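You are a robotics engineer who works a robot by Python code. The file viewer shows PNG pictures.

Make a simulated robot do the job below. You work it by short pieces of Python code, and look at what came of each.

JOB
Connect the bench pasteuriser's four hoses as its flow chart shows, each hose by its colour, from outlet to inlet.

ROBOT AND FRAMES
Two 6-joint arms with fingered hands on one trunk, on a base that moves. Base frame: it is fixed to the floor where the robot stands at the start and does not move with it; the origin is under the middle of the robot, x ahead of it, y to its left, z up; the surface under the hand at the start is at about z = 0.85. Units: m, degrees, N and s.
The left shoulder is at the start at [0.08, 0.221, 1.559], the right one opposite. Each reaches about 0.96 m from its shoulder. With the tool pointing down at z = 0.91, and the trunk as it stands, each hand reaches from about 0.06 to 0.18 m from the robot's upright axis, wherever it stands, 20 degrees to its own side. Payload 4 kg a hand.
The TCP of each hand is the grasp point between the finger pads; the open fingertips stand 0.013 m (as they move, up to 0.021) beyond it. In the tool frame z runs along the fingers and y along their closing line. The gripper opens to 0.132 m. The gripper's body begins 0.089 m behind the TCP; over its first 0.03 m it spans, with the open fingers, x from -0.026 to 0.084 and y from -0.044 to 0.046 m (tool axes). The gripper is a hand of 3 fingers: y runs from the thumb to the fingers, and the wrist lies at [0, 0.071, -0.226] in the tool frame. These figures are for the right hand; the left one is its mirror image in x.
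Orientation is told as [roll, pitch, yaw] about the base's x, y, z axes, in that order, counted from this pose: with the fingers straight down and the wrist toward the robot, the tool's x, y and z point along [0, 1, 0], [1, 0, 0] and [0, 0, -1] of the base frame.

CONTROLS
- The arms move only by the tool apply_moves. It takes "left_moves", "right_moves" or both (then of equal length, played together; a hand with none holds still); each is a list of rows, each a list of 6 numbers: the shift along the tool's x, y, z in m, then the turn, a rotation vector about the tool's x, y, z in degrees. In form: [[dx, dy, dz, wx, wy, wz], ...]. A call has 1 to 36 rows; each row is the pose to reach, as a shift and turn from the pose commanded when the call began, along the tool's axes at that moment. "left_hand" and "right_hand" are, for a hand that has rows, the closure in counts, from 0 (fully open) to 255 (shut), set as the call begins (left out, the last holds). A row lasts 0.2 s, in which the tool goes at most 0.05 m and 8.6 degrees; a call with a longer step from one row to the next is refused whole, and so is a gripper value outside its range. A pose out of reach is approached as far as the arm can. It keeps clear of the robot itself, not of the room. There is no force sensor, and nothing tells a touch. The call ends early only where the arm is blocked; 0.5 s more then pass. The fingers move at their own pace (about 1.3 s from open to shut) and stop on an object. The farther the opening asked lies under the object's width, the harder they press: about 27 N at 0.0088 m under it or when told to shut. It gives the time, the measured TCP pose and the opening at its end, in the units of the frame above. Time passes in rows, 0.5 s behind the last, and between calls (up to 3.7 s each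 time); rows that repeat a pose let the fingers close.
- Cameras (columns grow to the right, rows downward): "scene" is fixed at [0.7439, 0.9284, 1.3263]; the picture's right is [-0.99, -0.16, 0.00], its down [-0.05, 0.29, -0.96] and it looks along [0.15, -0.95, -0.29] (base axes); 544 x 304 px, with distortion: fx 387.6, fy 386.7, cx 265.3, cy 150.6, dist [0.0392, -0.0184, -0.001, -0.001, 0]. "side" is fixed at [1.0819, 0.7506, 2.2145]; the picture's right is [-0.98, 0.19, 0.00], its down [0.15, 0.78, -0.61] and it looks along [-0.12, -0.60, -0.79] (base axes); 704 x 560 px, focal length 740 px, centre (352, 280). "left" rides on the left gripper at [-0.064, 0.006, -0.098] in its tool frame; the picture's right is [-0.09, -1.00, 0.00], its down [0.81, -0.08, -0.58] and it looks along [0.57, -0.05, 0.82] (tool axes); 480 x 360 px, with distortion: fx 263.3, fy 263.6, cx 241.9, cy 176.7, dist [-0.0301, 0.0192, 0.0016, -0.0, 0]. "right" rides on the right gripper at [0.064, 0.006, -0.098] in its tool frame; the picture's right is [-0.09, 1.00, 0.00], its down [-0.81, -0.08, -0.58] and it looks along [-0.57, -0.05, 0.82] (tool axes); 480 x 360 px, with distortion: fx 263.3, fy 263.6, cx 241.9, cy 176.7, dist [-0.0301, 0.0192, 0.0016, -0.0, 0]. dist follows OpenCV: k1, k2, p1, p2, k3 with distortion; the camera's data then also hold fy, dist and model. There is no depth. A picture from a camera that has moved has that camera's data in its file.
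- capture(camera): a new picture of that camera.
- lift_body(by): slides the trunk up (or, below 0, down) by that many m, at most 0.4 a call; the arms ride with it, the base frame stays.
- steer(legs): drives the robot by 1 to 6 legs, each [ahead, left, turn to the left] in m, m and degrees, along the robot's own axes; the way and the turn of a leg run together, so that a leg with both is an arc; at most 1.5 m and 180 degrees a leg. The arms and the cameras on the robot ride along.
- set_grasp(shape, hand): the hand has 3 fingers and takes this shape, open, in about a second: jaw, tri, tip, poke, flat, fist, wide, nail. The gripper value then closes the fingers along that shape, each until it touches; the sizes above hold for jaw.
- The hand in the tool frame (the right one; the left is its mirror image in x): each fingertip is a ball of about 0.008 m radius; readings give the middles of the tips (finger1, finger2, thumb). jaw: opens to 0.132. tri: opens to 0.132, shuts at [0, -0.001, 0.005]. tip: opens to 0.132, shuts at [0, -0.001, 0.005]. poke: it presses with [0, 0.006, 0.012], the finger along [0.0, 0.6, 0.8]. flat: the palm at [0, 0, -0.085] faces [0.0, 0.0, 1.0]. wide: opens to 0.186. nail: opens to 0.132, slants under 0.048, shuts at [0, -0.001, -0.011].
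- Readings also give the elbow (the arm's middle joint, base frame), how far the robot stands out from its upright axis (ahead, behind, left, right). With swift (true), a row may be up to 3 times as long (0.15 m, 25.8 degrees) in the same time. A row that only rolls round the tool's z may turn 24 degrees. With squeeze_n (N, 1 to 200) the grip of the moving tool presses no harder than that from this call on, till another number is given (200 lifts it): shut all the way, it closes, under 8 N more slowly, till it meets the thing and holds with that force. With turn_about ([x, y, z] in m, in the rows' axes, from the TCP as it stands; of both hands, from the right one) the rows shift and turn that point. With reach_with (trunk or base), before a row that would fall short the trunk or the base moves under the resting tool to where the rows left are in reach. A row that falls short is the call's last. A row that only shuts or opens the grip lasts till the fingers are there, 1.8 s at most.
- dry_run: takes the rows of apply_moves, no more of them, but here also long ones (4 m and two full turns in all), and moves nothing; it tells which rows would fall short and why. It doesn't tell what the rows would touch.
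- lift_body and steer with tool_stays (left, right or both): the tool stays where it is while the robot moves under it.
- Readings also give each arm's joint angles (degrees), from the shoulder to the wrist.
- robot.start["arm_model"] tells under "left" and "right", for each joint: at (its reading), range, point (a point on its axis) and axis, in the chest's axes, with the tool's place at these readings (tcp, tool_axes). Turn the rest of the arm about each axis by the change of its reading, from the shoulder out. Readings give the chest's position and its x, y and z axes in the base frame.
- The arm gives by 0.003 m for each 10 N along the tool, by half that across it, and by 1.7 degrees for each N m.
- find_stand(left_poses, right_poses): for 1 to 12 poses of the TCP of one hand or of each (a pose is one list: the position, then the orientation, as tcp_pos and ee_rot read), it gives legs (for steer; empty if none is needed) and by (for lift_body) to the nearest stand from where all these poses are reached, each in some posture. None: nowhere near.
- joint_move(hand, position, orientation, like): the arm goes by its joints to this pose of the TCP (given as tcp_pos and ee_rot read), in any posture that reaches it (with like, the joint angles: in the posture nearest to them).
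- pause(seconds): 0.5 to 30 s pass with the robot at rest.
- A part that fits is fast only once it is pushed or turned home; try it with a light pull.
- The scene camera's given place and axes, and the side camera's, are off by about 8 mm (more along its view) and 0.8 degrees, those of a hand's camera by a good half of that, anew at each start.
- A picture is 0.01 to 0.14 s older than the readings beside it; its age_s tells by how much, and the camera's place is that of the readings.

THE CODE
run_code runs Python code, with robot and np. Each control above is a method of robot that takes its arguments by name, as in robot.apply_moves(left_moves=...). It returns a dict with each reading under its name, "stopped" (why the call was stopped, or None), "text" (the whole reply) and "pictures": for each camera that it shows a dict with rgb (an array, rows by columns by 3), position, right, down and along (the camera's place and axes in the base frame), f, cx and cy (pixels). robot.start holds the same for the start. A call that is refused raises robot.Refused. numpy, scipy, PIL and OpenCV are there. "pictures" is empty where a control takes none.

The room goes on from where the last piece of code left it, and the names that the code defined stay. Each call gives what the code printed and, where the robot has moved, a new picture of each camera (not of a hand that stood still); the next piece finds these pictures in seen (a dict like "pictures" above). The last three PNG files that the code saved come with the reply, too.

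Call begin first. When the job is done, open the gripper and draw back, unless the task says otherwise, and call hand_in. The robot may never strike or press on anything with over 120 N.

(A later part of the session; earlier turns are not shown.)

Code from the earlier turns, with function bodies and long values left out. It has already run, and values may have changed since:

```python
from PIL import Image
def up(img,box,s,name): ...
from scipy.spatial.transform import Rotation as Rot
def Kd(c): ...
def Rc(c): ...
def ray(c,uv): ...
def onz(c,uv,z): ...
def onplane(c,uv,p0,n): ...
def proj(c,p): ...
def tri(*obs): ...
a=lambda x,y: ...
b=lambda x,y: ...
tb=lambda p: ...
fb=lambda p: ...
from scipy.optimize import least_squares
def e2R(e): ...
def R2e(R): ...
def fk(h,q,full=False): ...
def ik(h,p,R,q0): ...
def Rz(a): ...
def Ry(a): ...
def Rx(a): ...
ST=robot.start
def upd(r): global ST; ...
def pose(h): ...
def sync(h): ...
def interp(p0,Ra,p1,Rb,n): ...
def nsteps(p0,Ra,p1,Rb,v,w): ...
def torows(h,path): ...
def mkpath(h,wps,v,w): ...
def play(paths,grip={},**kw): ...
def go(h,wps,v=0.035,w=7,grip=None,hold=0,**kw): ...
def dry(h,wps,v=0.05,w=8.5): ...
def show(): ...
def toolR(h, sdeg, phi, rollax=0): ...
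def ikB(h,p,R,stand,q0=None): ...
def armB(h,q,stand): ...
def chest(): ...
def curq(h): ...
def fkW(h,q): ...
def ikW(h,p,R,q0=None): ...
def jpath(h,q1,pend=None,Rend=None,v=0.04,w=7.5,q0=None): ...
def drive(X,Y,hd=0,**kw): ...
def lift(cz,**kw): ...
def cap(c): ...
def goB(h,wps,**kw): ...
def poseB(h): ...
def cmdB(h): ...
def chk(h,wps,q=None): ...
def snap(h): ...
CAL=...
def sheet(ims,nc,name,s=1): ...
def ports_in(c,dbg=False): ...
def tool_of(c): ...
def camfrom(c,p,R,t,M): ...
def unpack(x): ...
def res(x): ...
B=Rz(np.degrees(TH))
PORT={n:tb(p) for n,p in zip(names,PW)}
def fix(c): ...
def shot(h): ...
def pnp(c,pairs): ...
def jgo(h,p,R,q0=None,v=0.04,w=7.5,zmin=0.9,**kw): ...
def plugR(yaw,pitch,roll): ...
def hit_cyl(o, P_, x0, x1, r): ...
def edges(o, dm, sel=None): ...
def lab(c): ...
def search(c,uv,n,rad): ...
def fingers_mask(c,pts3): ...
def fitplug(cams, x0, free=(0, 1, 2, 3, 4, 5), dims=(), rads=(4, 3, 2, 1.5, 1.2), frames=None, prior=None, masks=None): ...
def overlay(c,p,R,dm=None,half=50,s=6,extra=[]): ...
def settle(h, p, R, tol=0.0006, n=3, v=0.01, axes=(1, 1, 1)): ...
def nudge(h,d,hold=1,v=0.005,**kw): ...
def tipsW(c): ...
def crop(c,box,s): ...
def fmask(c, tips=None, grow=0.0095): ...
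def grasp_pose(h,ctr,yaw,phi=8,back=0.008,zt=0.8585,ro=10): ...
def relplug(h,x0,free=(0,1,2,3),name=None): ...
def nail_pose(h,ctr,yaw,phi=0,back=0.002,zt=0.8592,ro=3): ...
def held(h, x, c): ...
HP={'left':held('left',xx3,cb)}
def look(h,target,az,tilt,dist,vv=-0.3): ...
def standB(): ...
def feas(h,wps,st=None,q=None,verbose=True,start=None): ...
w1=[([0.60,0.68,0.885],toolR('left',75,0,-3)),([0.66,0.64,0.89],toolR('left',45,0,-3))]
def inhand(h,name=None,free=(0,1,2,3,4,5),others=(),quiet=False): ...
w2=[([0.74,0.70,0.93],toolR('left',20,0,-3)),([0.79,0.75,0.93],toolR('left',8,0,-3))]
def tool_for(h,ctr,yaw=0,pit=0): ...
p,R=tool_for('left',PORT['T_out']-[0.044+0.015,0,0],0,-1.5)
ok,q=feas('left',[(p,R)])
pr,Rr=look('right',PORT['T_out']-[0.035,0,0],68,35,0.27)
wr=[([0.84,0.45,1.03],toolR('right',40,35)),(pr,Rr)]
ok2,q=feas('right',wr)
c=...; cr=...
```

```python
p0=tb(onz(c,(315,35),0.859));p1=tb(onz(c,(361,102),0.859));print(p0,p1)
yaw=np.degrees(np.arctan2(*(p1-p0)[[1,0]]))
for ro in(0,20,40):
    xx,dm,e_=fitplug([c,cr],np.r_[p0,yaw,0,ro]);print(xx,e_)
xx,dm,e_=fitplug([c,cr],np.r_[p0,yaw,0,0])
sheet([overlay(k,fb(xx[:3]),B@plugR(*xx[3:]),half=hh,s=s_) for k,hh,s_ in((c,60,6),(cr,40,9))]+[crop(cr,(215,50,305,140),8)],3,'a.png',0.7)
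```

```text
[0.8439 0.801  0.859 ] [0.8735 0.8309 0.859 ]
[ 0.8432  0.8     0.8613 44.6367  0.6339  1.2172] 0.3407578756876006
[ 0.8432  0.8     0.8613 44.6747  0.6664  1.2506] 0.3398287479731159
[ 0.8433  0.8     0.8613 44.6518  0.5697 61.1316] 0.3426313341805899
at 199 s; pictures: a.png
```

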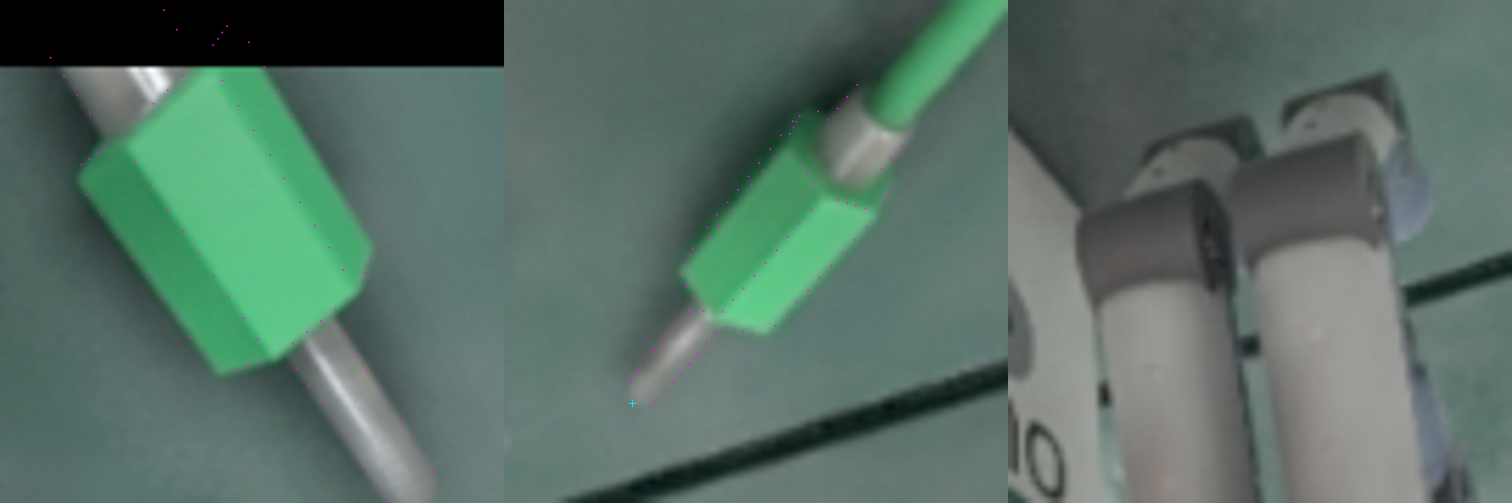

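```python
goB('right',[([0.84,0.50,1.04],toolR('right',45,35))])
XG=np.r_[xx[:2],0.859,xx[3],0,0]
gp,gR=nail_pose('left',XG,XG[3],back=0.0,ro=-1)
w=[(gp+[0,0,0.04],gR),(gp+[0,0,0.014],gR)]
ok,q=feas('left',w+[(gp-[0,0,0.003],gR)])
sync('left');goB('left',w,grip=185,v=0.015,w=5,hold=2)
xx,ca=relplug('left',XG);Image.fromarray(ca['ov']).save('a.png')
```

```text
left [0.28 0.49 0.35 1.52] [0.8431 0.8001 0.8877] [   3.   27.    0.   54.  -31. -108.  -51.] 0.0 True
left [0.28 0.49 0.35 1.52] [0.8431 0.8001 0.8617] [   3.   29.    0.   46.  -30. -103.  -48.] 0.0 True
left [0.28 0.49 0.35 1.52] [0.8431 0.8001 0.8447] [  3.  31.   0.  39. -30. -99. -46.] 0.0 True
plug [ 0.8436  0.801   0.8579 44.8647  0.      0.    ] 0.21 tips [[-13.7, -26.5, 13.5], [11.5, -27.0, 14.3], [-1.1, 26.3, 17.6]] open 0.0353
at 207 s; pictures: scene, right, left, side, a.png
```

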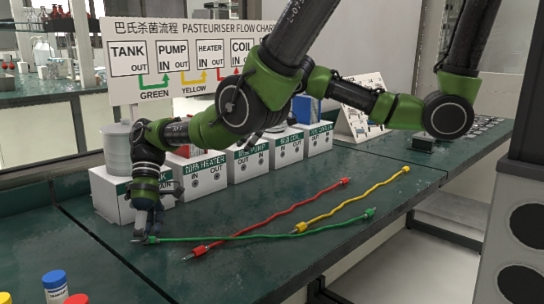

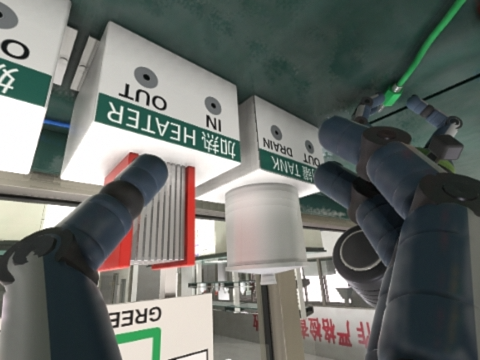

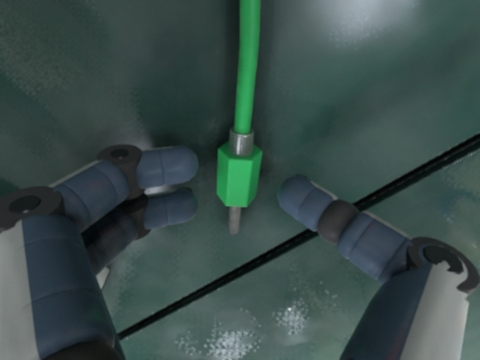

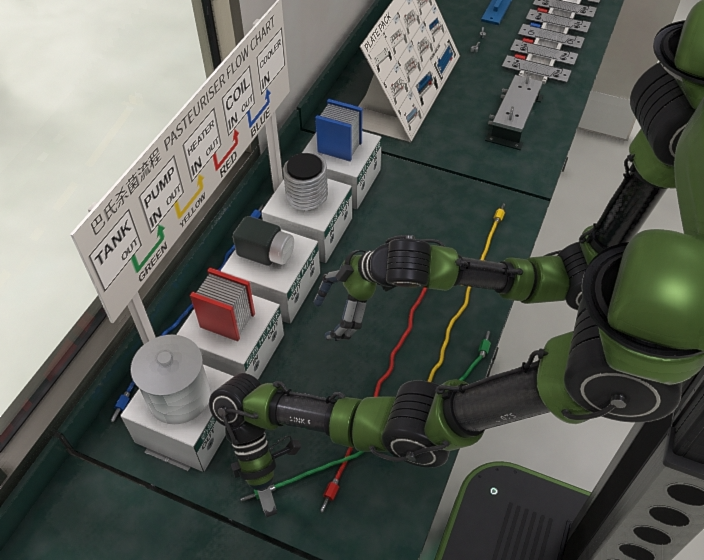

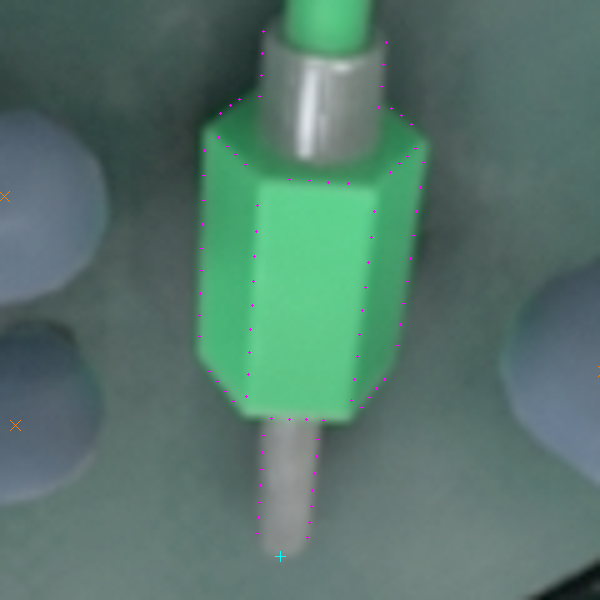

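```python
s_=np.array([np.cos(np.radians(xx[3])),np.sin(np.radians(xx[3])),0])
nudge('left',s_*0.001+[0,0,-0.0165],v=0.005,hold=1)
xx,ca=relplug('left',xx)
nudge('left',[0,0,0],left_hand=255,squeeze_n=5,hold=6)
xx,ca=relplug('left',xx);HP['left']=held('left',xx,ca)
nudge('left',[0,0,0.009],v=0.005,hold=0)
ov=[]
for f_ in(5,12,18,18,26,26):
    nudge('left',[0,0,0],left_hand=255,squeeze_n=f_,hold=6)
    xx,c=inhand('left');ov.append(c['ov'])
    if ST['left_opening']<0.012: break
sheet(ov,3,'a.png',0.8)
```

```text
plug [ 0.8446  0.8011  0.8579 44.8341  0.      0.    ] 0.25 tips [[-11.9, -26.9, 0.1], [11.9, -26.3, 0.2], [0.5, 26.7, 2.4]] open 0.0366
plug [ 0.8442  0.8013  0.8583 45.7402  0.      0.    ] 0.27 tips [[-12.2, -17.0, -0.5], [12.1, -17.7, -0.1], [0.5, 16.7, 1.8]] open 0.0184
plug [ 0.8434  0.8014  0.8649 45.8655  1.8426 -2.2101] 0.26 tips [[-12.0, -17.0, -0.3], [12.2, -15.9, 0.6], [0.7, 16.7, 2.4]] open 0.0182
plug [ 0.8437  0.8013  0.8658 45.5462  0.1428 -5.4663] 0.26 tips [[-11.6, -16.2, -0.9], [12.0, -16.2, 0.3], [0.5, 16.9, 1.5]] open 0.0174
plug [ 0.8439  0.8012  0.8661 45.5588  0.7881 -6.5632] 0.23 tips [[-11.7, -15.5, -0.4], [11.9, -15.9, 0.2], [0.3, 16.3, 1.6]] open 0.017
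plug [ 0.844   0.8013  0.8657 45.6026  1.0142 -6.6267] 0.24 tips [[-11.9, -15.5, -0.1], [11.7, -15.9, 0.6], [0.1, 16.3, 2.0]] open 0.017
plug [ 0.8443  0.8016  0.8651 45.696   1.1137 -6.6602] 0.25 tips [[-13.1, -15.0, 0.5], [11.5, -14.1, 0.9], [-1.0, 15.6, 4.3]] open 0.0161
plug [ 0.8443  0.8017  0.865  45.6554  1.0158 -6.6366] 0.25 tips [[-13.1, -15.1, 0.5], [11.5, -14.1, 0.9], [-1.0, 15.5, 4.3]] open 0.0161
at 223 s; pictures: scene, left, side, a.png
```

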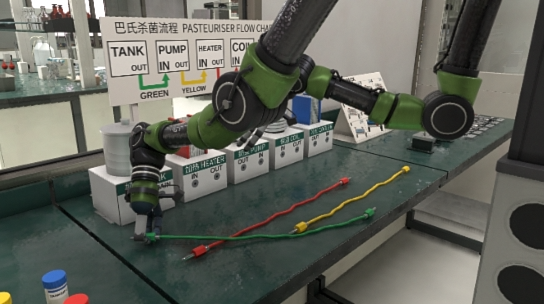

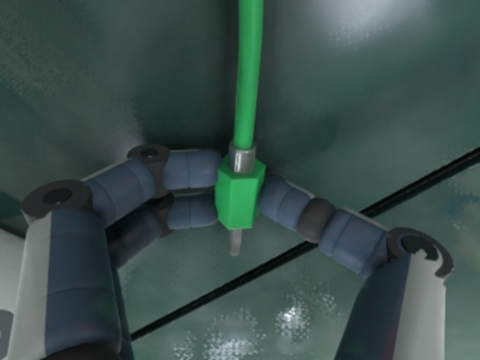

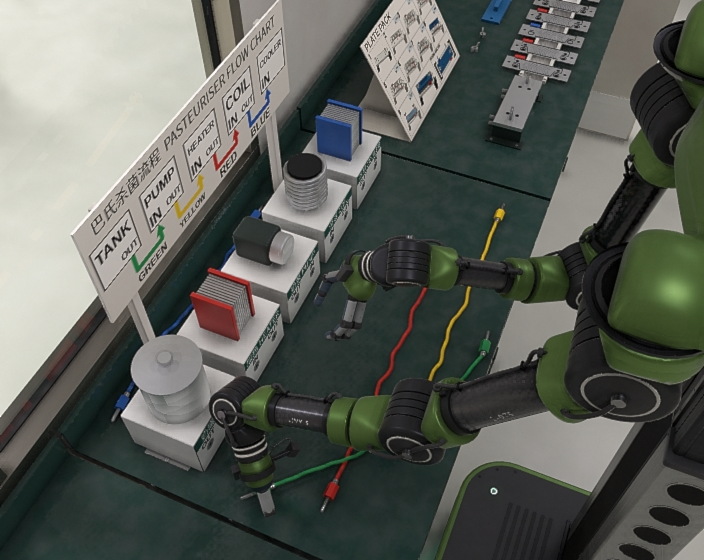

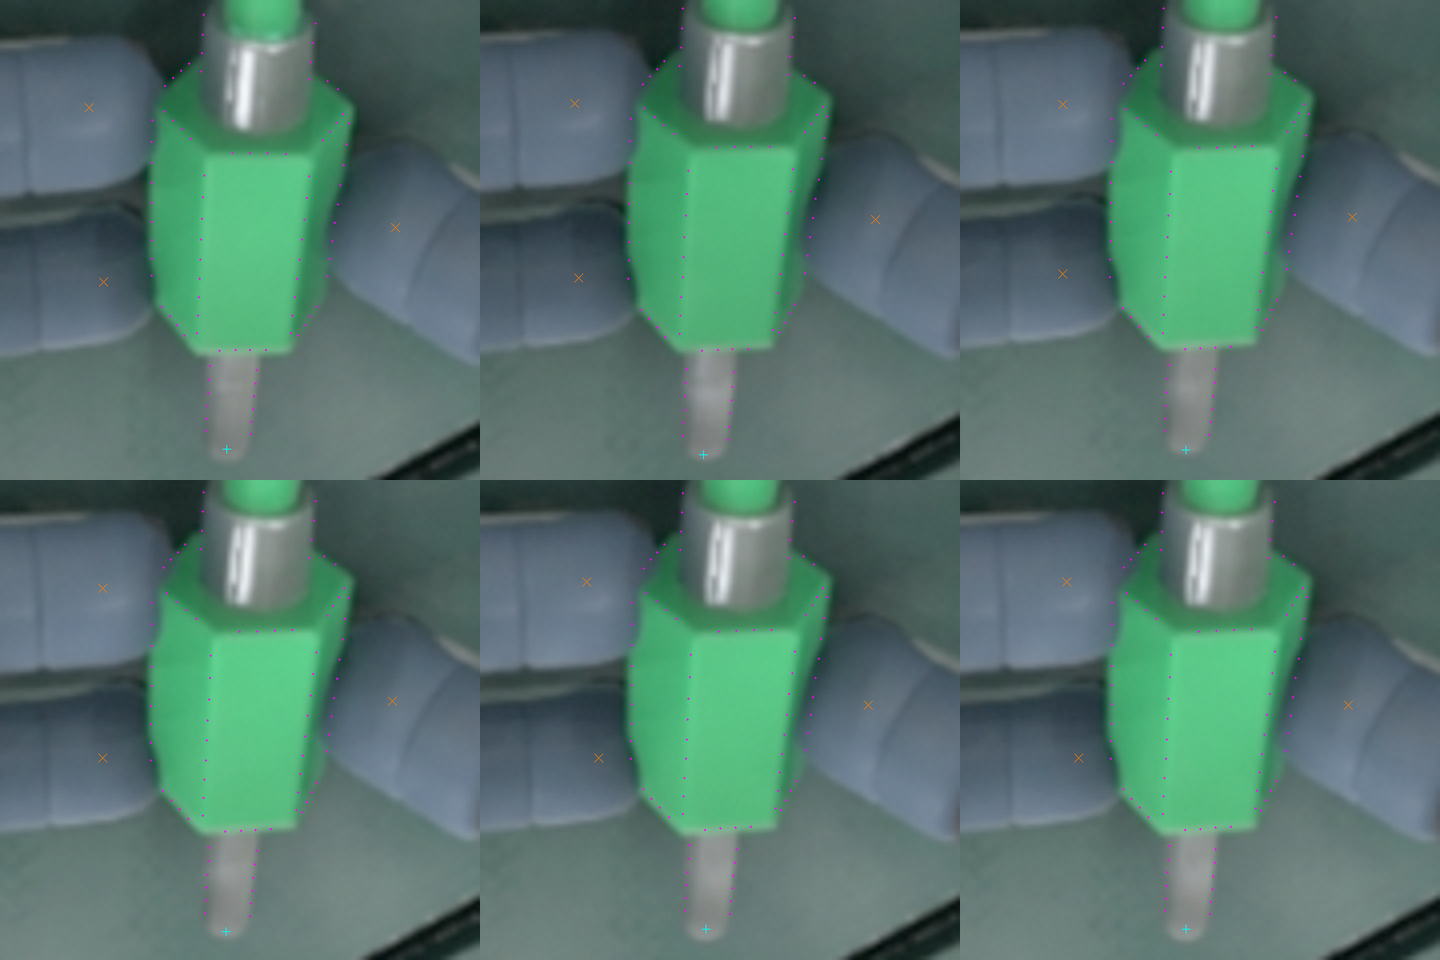

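```python
def align(h,port,gapwant=None,quiet=False):
    xx,c=inhand(h,quiet=quiet)
    pw=PORT[port];uv=proj(c,fb(pw));det=[d for d in ports_in(c) if np.hypot(d[0]-uv[0],d[1]-uv[1])<8]
    if det: pw=tb(onplane(c,det[0][:2],fb(pw),fb([1,0,0])))
    R=plugR(*xx[3:]);tip=xx[:3]+R[:,0]*0.044
    print(port,'seen' if det else 'model',((pw-PORT[port])*1000).round(1),'tip-port mm',((tip-pw)*1000).round(1),'yaw,pitch',xx[3:5].round(1))
    c['ov']=overlay(c,fb(xx[:3]),B@R,half=75,s=5,extra=[fb(pw)])
    return xx,c,pw,tip
p,R=tool_for('left',PORT['T_out']-[0.044+0.012,0,0],0,0);print(p,R2e(R))
pc,Rc_=cmdB('left')
w=[(pc+[0.005,-0.005,0.03],Rc_),(p-[0.02,0,0],R),(p,R)]
ok,q=feas('left',w)
if ok:
    goB('left',w,v=0.012,w=4,hold=1)
    xx,c,pw,tip=align('left','T_out');Image.fromarray(c['ov']).save('a.png')
```

```text
[0.9138 0.7673 0.8893] [  1.3554   0.8791 -91.0553]
left [0.28 0.49 0.35 1.52] [0.8488 0.7958 0.8842] [   3.   28.    0.   51.  -31. -107.  -50.] 0.0 True
left [0.28 0.49 0.35 1.52] [0.8938 0.7673 0.8893] [ -3.  25.   0.  58. -41. -84. -83.] 0.0 True
left [0.28 0.49 0.35 1.52] [0.9138 0.7673 0.8893] [ -3.  29.   0.  50. -41. -82. -81.] 0.0 True
plug [  0.9152   0.7674   0.9022   0.5332  -0.4449 -12.3298] 0.26 tips [[-13.0, -14.9, -0.6], [11.6, -14.0, -0.3], [-0.8, 15.7, 3.1]] open 0.0156
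T_out model [0. 0. 0.] tip-port mm [-10.7  -0.1   2.6] yaw,pitch [ 0.5 -0.4]
at 228 s; pictures: scene, left, side, a.png
```

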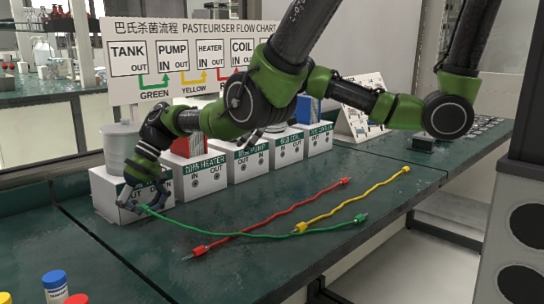

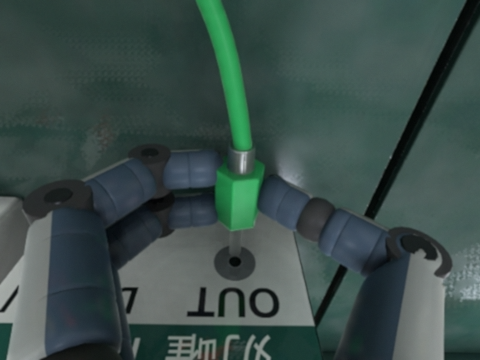

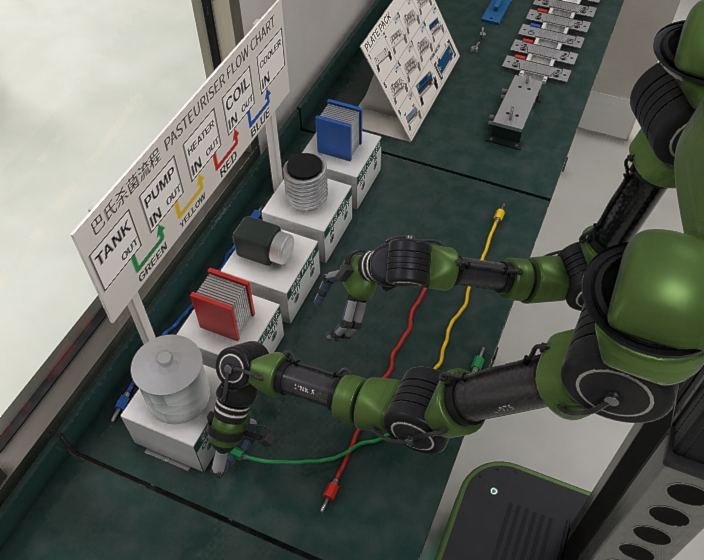

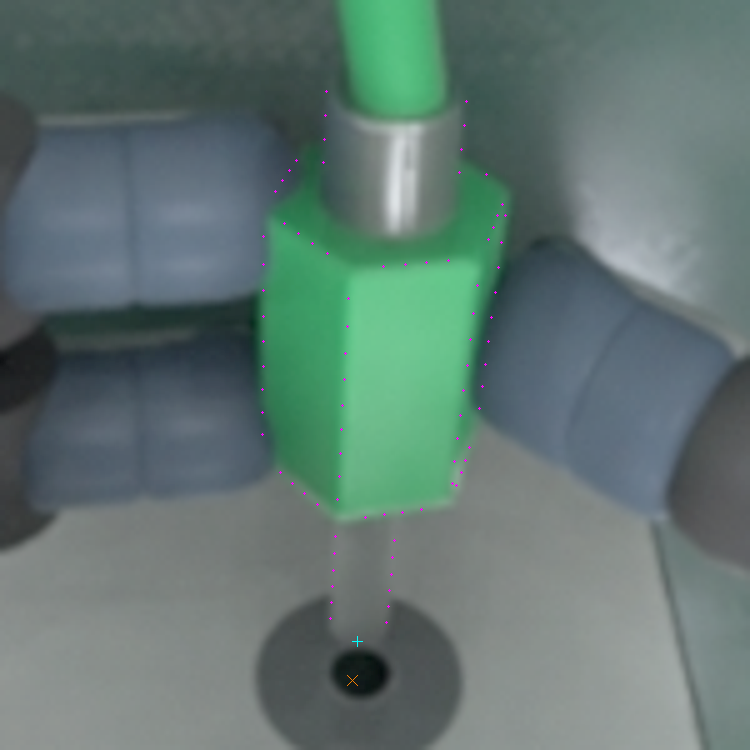

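```python
wr=[([0.87,0.54,1.0],toolR('right',70,48)),([0.89,0.62,0.96],toolR('right',85,55))]
ok,q=feas('right',wr)
if ok:
    goB('right',wr,grip=200,v=0.02,w=6)
    cr=shot('right');xx,c,pw,tip=align('left','T_out')
    sheet([c['ov'],overlay(cr,fb(xx[:3]),B@plugR(*xx[3:]),half=75,s=5,extra=[fb(PORT['T_out'])])],2,'a.png')
```

```text
right [0.28 0.49 0.35 1.52] [0.87 0.54 1.  ] [ -19.    3.    0.   93.    3.  -37. -123.] 0.0 True
right [0.28 0.49 0.35 1.52] [0.89 0.62 0.96] [ -21.   15.    0.   67.   40.  -26. -160.] 0.0 True
plug [  0.915    0.7677   0.9024   0.1947   1.1753 -14.9346] 0.29 tips [[-12.7, -15.1, -1.4], [11.9, -14.0, -0.4], [-0.8, 15.6, 2.6]] open 0.0156
T_out model [0. 0. 0.] tip-port mm [-10.9  -0.1   1.6] yaw,pitch [0.2 1.2]
at 232 s; pictures: scene, right, side, a.png
```

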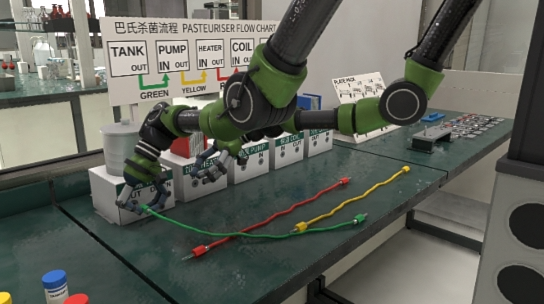

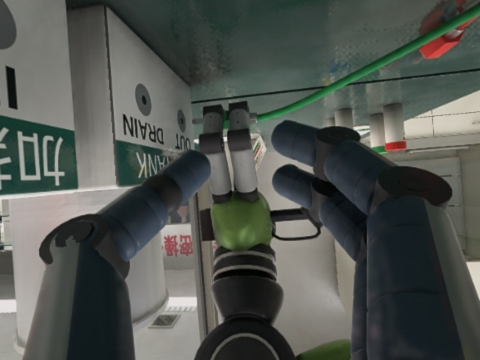

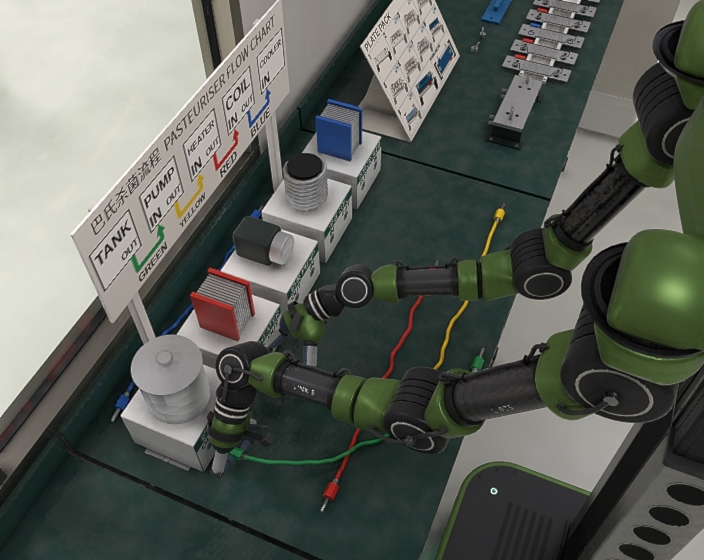

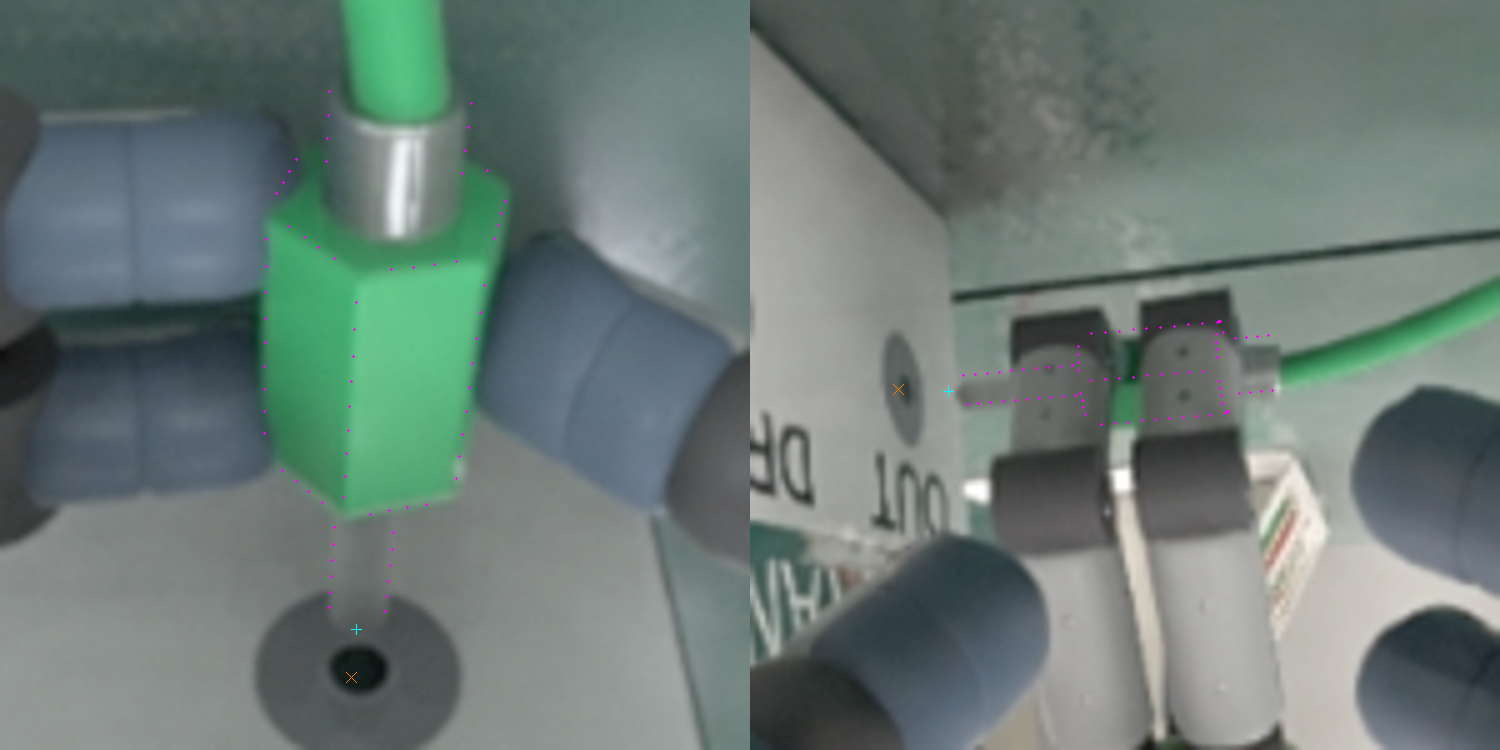

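```python
def fitring(c,name,r0=0.0128):
    x=np.array([0,0,r0]);an=np.linspace(0,2*np.pi,48,endpoint=False)
    pts_=lambda x:np.array([fb(PORT[name]+[0,x[0]+x[2]*np.cos(t),x[1]+x[2]*np.sin(t)]) for t in an])
    for rad in(4,2.5,1.5):
        uv=proj(c,pts_(x));t=np.roll(uv,-1,0)-np.roll(uv,1,0);t/=np.linalg.norm(t,axis=1)[:,None];n=np.c_[-t[:,1],t[:,0]]
        d,g=search(c,uv,n,rad);w=np.clip((g-0.02)/0.04,0,1);tg=uv+n*d[:,None]
        s=least_squares(lambda x:np.r_[((proj(c,pts_(x))-tg)*n).sum(1)*w,(x[2]-r0)*3000],x,loss='cauchy',f_scale=0.25,x_scale=.001);x=s.x
    return PORT[name]+[0,x[0],x[1]],x[2]
print(fitring(c,'T_out'),fitring(cr,'T_out'),fitring(fix(CAL[15]),'C_in'))
def align(h,port,quiet=False):
    xx,c=inhand(h,quiet=quiet);pw,_=fitring(c,port)
    R=plugR(*xx[3:]);tip=xx[:3]+R[:,0]*0.044
    print(port,((pw-PORT[port])*1000).round(1),'tip-port mm',((tip-pw)*1000).round(1),'yaw,pitch',xx[3:5].round(1))
    c['ov']=overlay(c,fb(xx[:3]),B@R,half=75,s=5,extra=[fb(pw)])
    return xx,c,pw,tip
def correct(h,about,d,dyaw=0,dpit=0,v=0.004,hold=1,**kw):
    pc,Rc_=cmdB(h);dR=Rz(dyaw)@Ry(dpit);pm=poseB(h)[0]
    return goB(h,[(pc+(dR-np.eye(3))@(pm-about)+np.array(d),dR@Rc_)],v=v,w=2,hold=hold,**kw)
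correct('left',tip,[0.007,0.0008,-0.002],0,-1.5)
def both(h,port):
    o='right' if h=='left' else 'left'
    xx,c,pw,tip=align(h,port);cr=fix(snap(o));p2,_=fitring(cr,port)
    sheet([c['ov'],overlay(cr,fb(xx[:3]+(p2-pw)*[0,0,1]),B@plugR(*xx[3:]),half=54,s=7,extra=[fb(p2)])[3:753,3:753]],2,'a.png')
    return xx,c,pw,tip
xx,c,pw,tip=both('left','T_out')
```

```text
(array([0.9699, 0.7687, 0.899 ]), np.float64(0.011876177285948097)) (array([0.9699, 0.7713, 0.8993]), np.float64(0.011776483710915662)) (array([0.9696, 0.1987, 0.9   ]), np.float64(0.011896581506689216))
plug [  0.9197   0.7678   0.9004  -0.1142   2.907  -16.3161] 0.19 tips [[-10.9, -15.0, -3.0], [13.7, -14.0, -0.8], [0.9, 15.6, 1.6]] open 0.0156
T_out [ 0.   0.4 -0.6] tip-port mm [-6.2 -0.6 -1.2] yaw,pitch [-0.1  2.9]
at 233 s; pictures: scene, left, side, a.png
```

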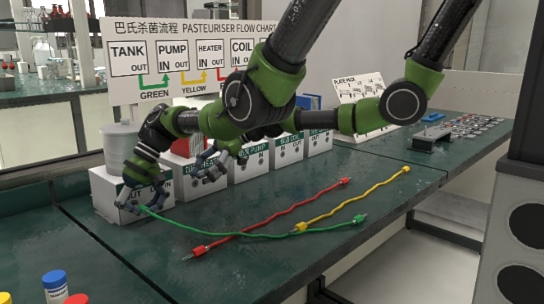

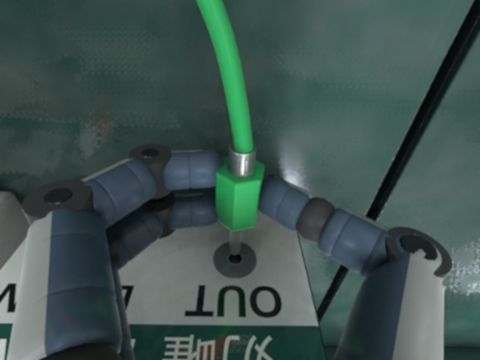

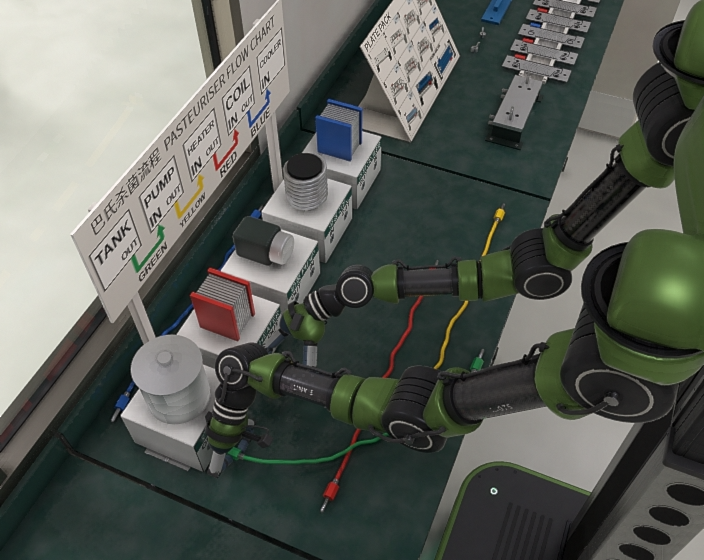

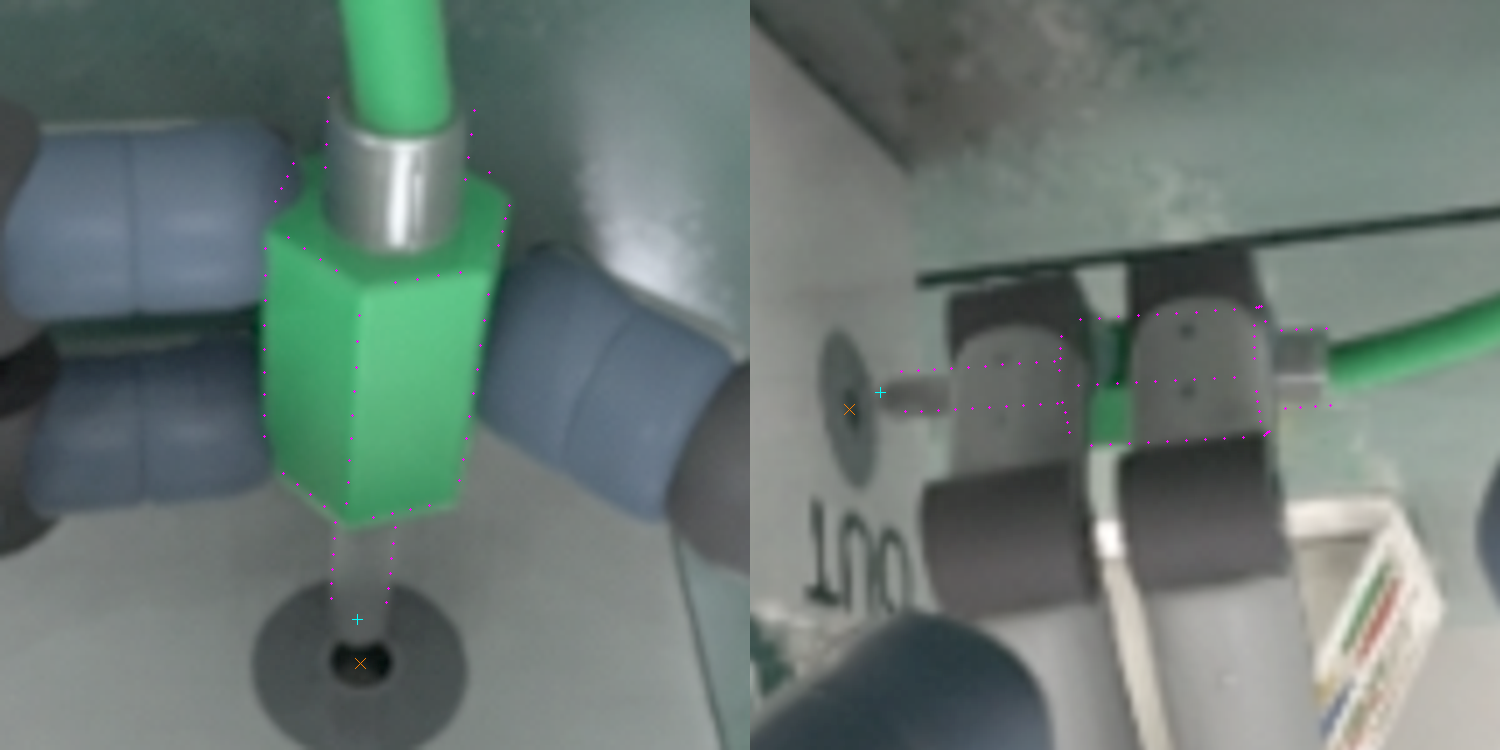

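```python
correct('left',tip,[0,0.0005,0.001],0,-2,hold=0)
nudge('left',[0.015,0,0],v=0.003,hold=1)
xx,c,pw,tip=both('left','T_out');print(poseB('left')[0]-cmdB('left')[0])
```

```text
plug [  0.9346   0.7686   0.8995  -0.7613  -1.9152 -17.6335] 0.21 tips [[-11.8, -15.1, -2.5], [12.8, -13.9, -1.4], [-0.2, 15.6, 1.5]] open 0.0155
T_out [ 0.   0.4 -1.3] tip-port mm [ 8.7 -0.3  2.3] yaw,pitch [-0.8 -1.9]
[ 0.0005 -0.0004  0.0011]
at 236 s; pictures: scene, left, side, a.png
```

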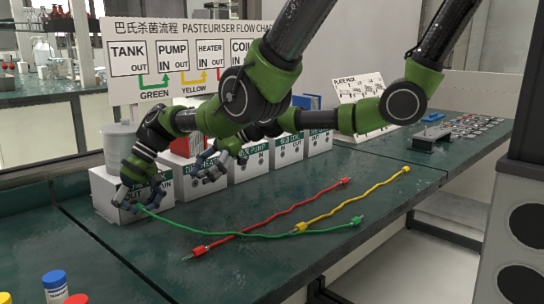

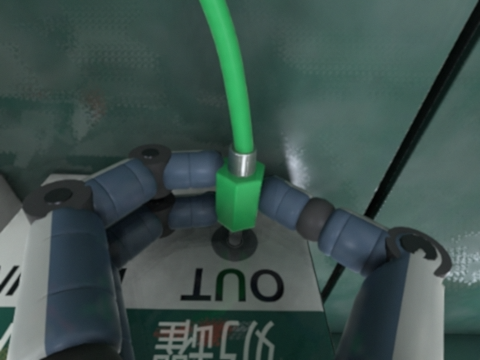

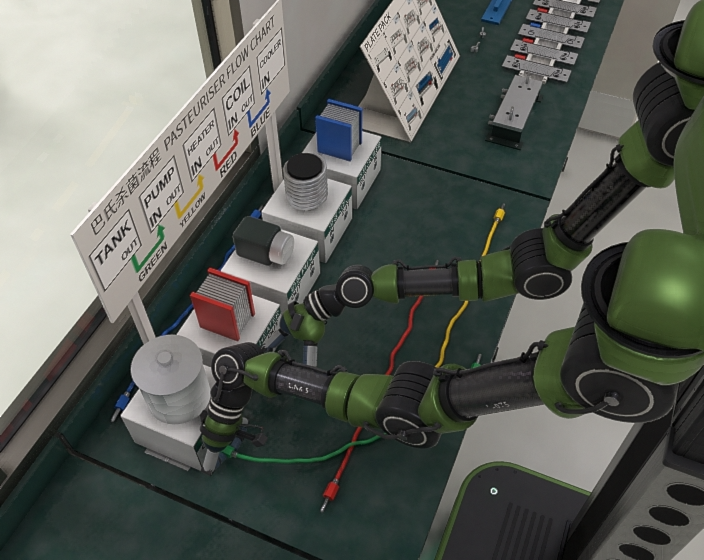

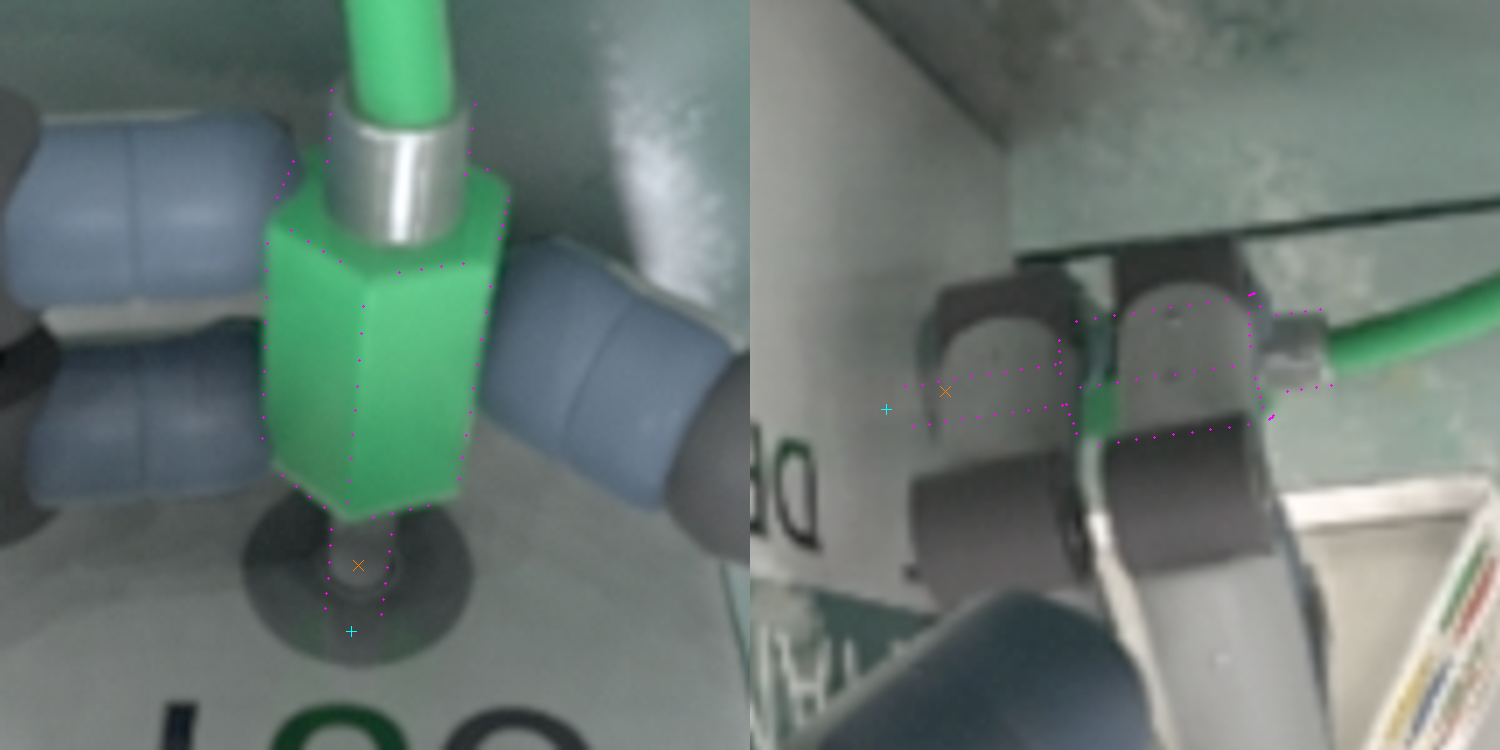

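```python
for d in(0.007,0.003,0.002):
    nudge('left',[d,0,0],v=0.003,hold=1)
    xx,c,pw,tip=both('left','T_out');print(poseB('left')[0]-cmdB('left')[0],R2e(poseB('left')[1]))
```

```text
plug [  0.9418   0.7686   0.8997  -0.7255  -1.3379 -17.4884] 0.14 tips [[-11.3, -15.1, -3.0], [13.3, -13.8, -1.6], [0.2, 15.7, 1.1]] open 0.0155
T_out [ 0.   0.1 -1.1] tip-port mm [15.9  0.   1.9] yaw,pitch [-0.7 -1.3]
[ 0.0017 -0.0001  0.0003] [  5.       1.2    -91.0548]
plug [  0.9434   0.768    0.9005  -0.3782  -1.4683 -16.8984] 0.14 tips [[-11.5, -15.1, -2.7], [13.0, -14.0, -1.4], [0.2, 15.6, 1.4]] open 0.0155
T_out [ 0.  -0.4 -0.2] tip-port mm [17.5  0.2  2. ] yaw,pitch [-0.4 -1.5]
[-0.0014 -0.001   0.0012] [  4.9      1.2    -90.9548]
plug [  0.9438   0.7687   0.899   -0.4051  -2.0033 -16.9506] 0.14 tips [[-11.1, -15.1, -2.9], [13.5, -14.0, -1.8], [0.7, 15.6, 1.1]] open 0.0155
T_out [ 0.   0.3 -1.6] tip-port mm [17.9  0.2  2.2] yaw,pitch [-0.4 -2. ]
[-0.002   0.0005 -0.0006] [  4.9      1.2    -90.9548]
at 240 s; pictures: scene, left, side, a.png
```

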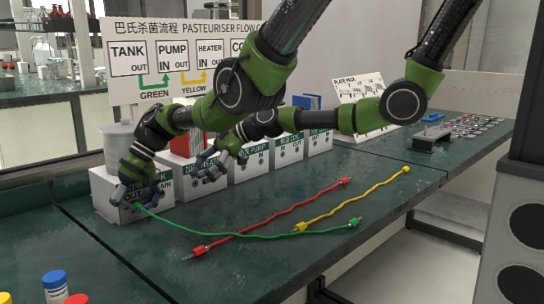

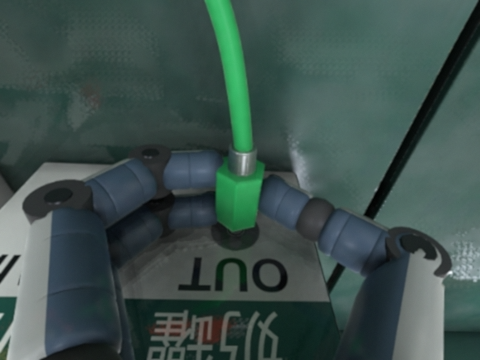

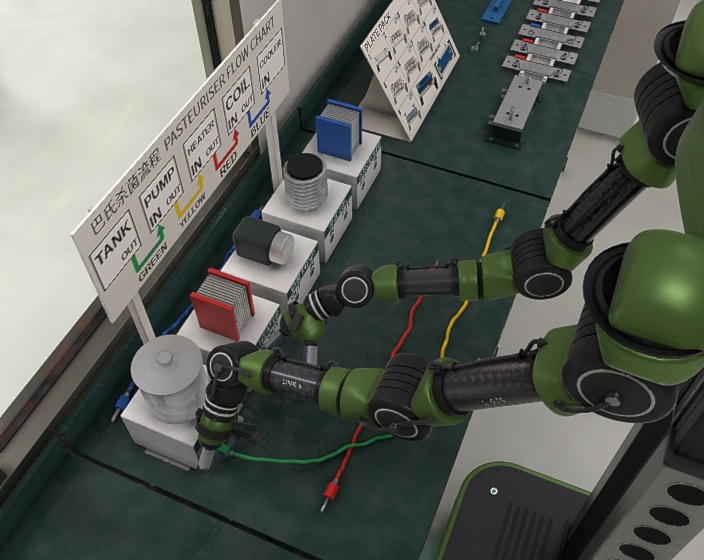

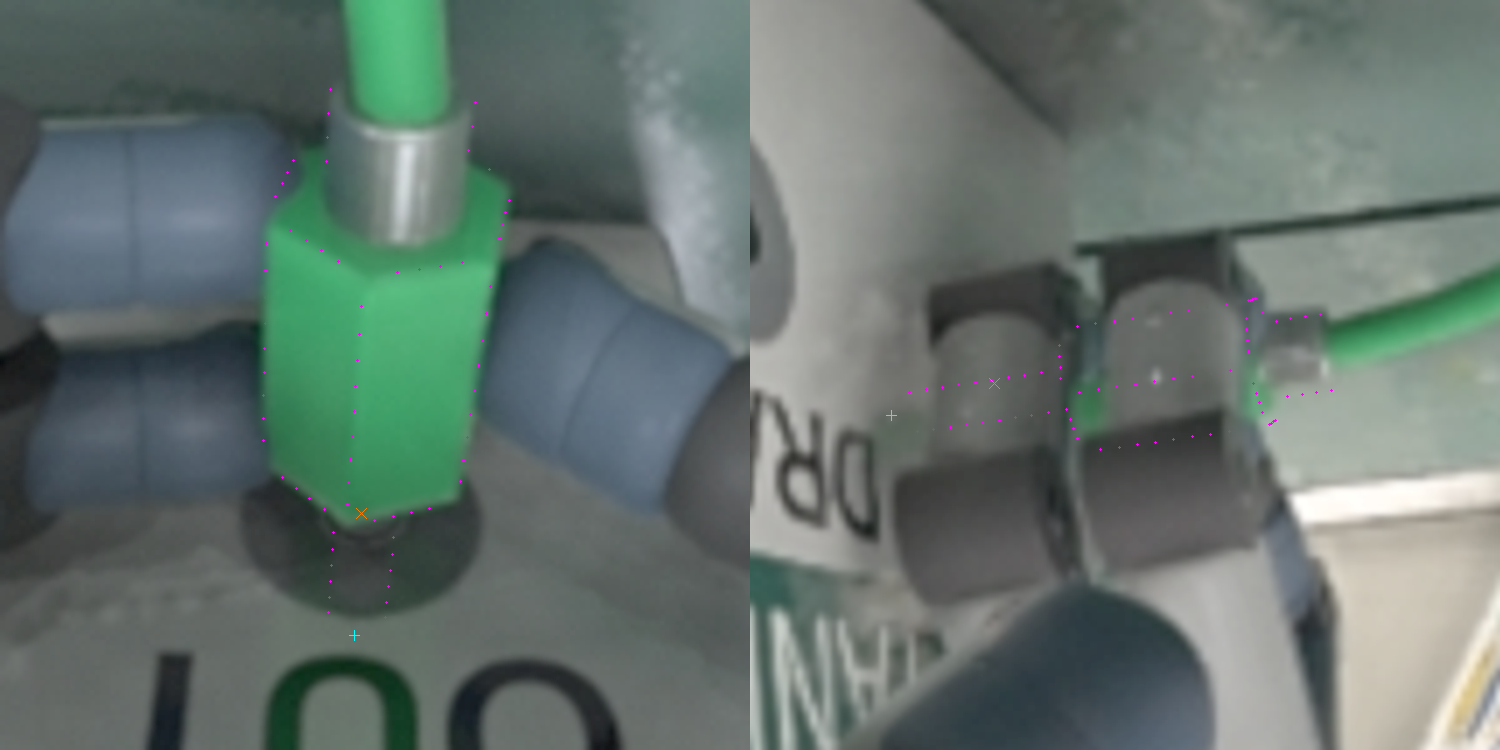

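```python
nudge('left',[-0.003,0,0],hold=0)
nudge('left',[0,0,0],left_hand=195,hold=4)
xx,c,pw,tip=both('left','T_out')
```

```text
plug [  0.9439   0.7684   0.8984  -0.3736  -2.6232 -18.0132] 0.18 tips [[-11.1, -24.0, -2.6], [13.7, -24.6, -3.0], [2.3, 24.6, -0.6]] open 0.0314
T_out [ 0.   0.4 -1.7] tip-port mm [18.  -0.1  2.2] yaw,pitch [-0.4 -2.6]
at 243 s; pictures: scene, left, side, a.png
```

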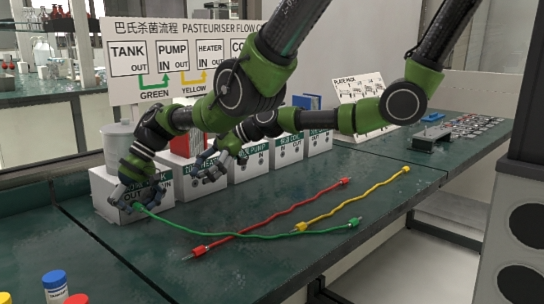

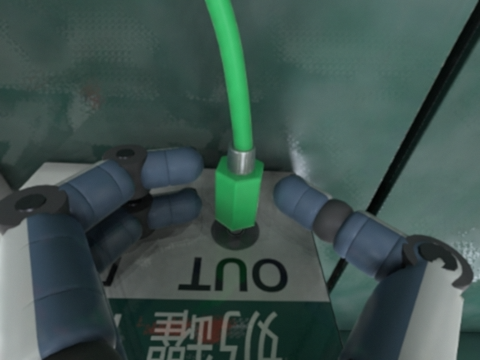

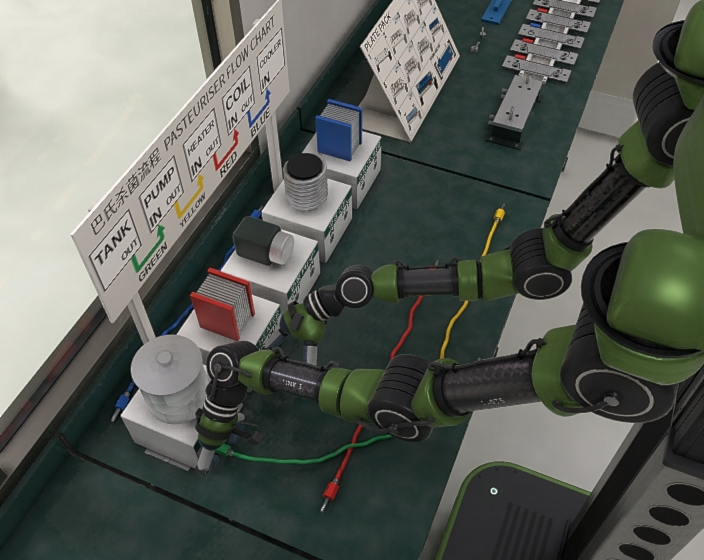

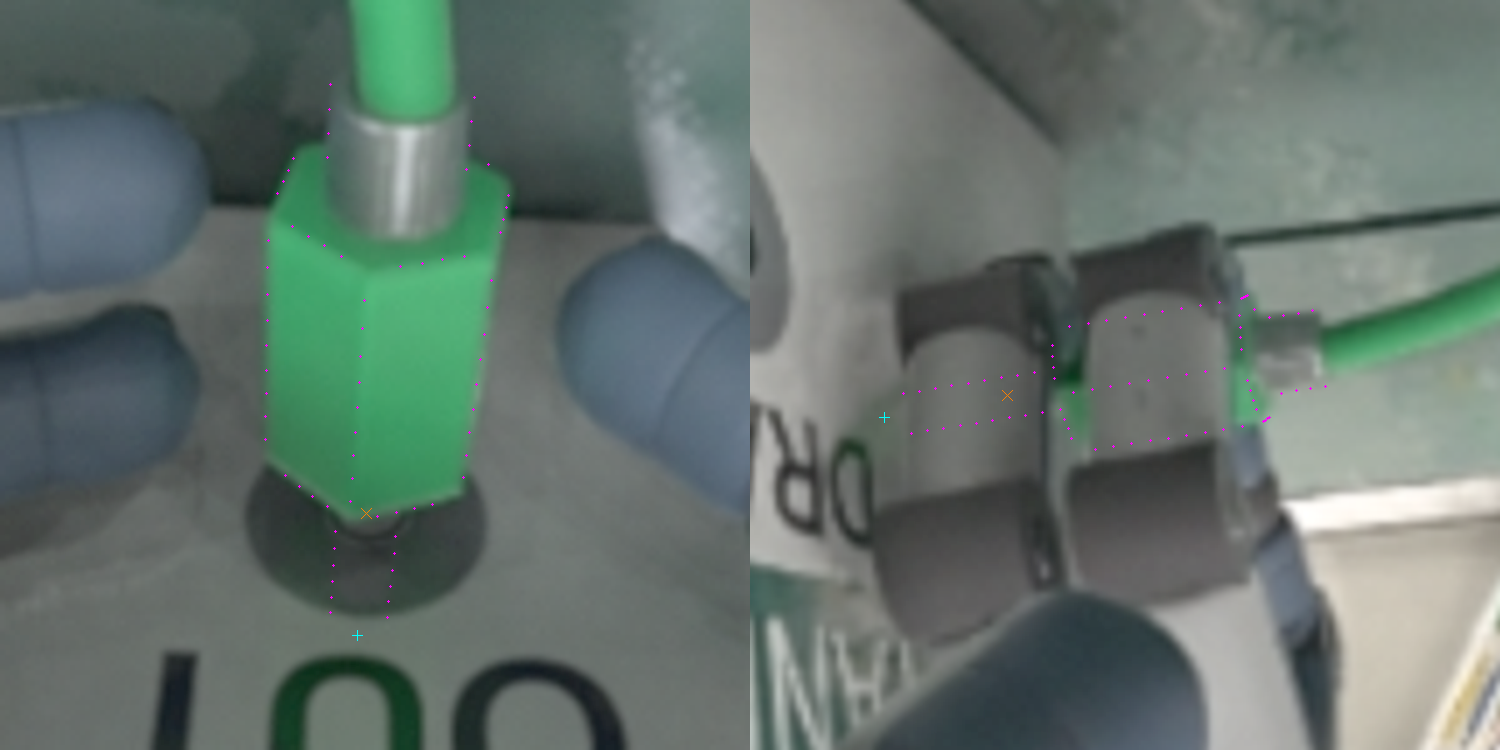

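```python
def midtip(h):
    p,R=poseB(h);return p+R@np.array([0,0,-0.0115])
correct('left',midtip('left'),[-0.011,0,0.0015],-7,-3,hold=1)
xg,ca=relplug('left',xx,free=(0,1,2,3,4,5))
nudge('left',[0,0,0],left_hand=255,squeeze_n=20,hold=6)
xg,ca=relplug('left',xg,free=(0,1,2,3,4,5));HP['left']=held('left',xg,ca)
for d in(0.005,0.004,0.003):
    nudge('left',[d,0,0],v=0.003,hold=1)
    xx,c,pw,tip=both('left','T_out');print(poseB('left')[0]-cmdB('left')[0],R2e(poseB('left')[1]))
```

```text
plug [  0.9459   0.7686   0.8976   0.282   -4.1388 -20.3176] 0.25 tips [[-28.0, -22.0, 2.2], [-3.5, -25.9, 2.5], [-8.2, 24.4, 4.4]] open 0.0314
plug [  0.9475   0.768    0.8965   1.6998 -10.6956 -19.7921] 0.23 tips [[-27.3, -9.5, 7.0], [-3.9, -15.1, 4.5], [-10.6, 15.2, 8.3]] open 0.0135
plug [  0.9501   0.7677   0.8949   1.4754 -12.9964 -20.9786] 0.2 tips [[-27.4, -9.5, 8.5], [-4.1, -15.1, 5.0], [-10.7, 15.2, 9.1]] open 0.0135
T_out [ 0.   0.1 -0.2] tip-port mm [23.1  0.8  5.1] yaw,pitch [  1.5 -13. ]
[-0.0033  0.0003  0.0003] [  7.8      1.4    -97.8548]
plug [  0.9456   0.767    0.9005   1.7898  -7.041  -23.192 ] 0.19 tips [[-20.9, -9.8, -0.7], [2.6, -15.4, -1.8], [-4.3, 14.9, 1.7]] open 0.0135
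T_out [ 0.  -0.6 -1. ] tip-port mm [19.3  1.   7. ] yaw,pitch [ 1.8 -7. ]
[-0.003   0.0003  0.0002] [  7.8      1.4    -97.7548]
plug [  0.9443   0.7684   0.9027   1.8926  -5.2081 -24.8992] 0.19 tips [[-17.2, -10.0, -4.5], [6.3, -15.7, -4.8], [-0.6, 14.6, -1.6]] open 0.0135
T_out [ 0.   0.3 -1.4] tip-port mm [18.2  1.7  8.2] yaw,pitch [ 1.9 -5.2]
[-0.004   0.0017 -0.0004] [  7.8      1.4    -97.7548]
at 252 s; pictures: scene, left, side, a.png
```

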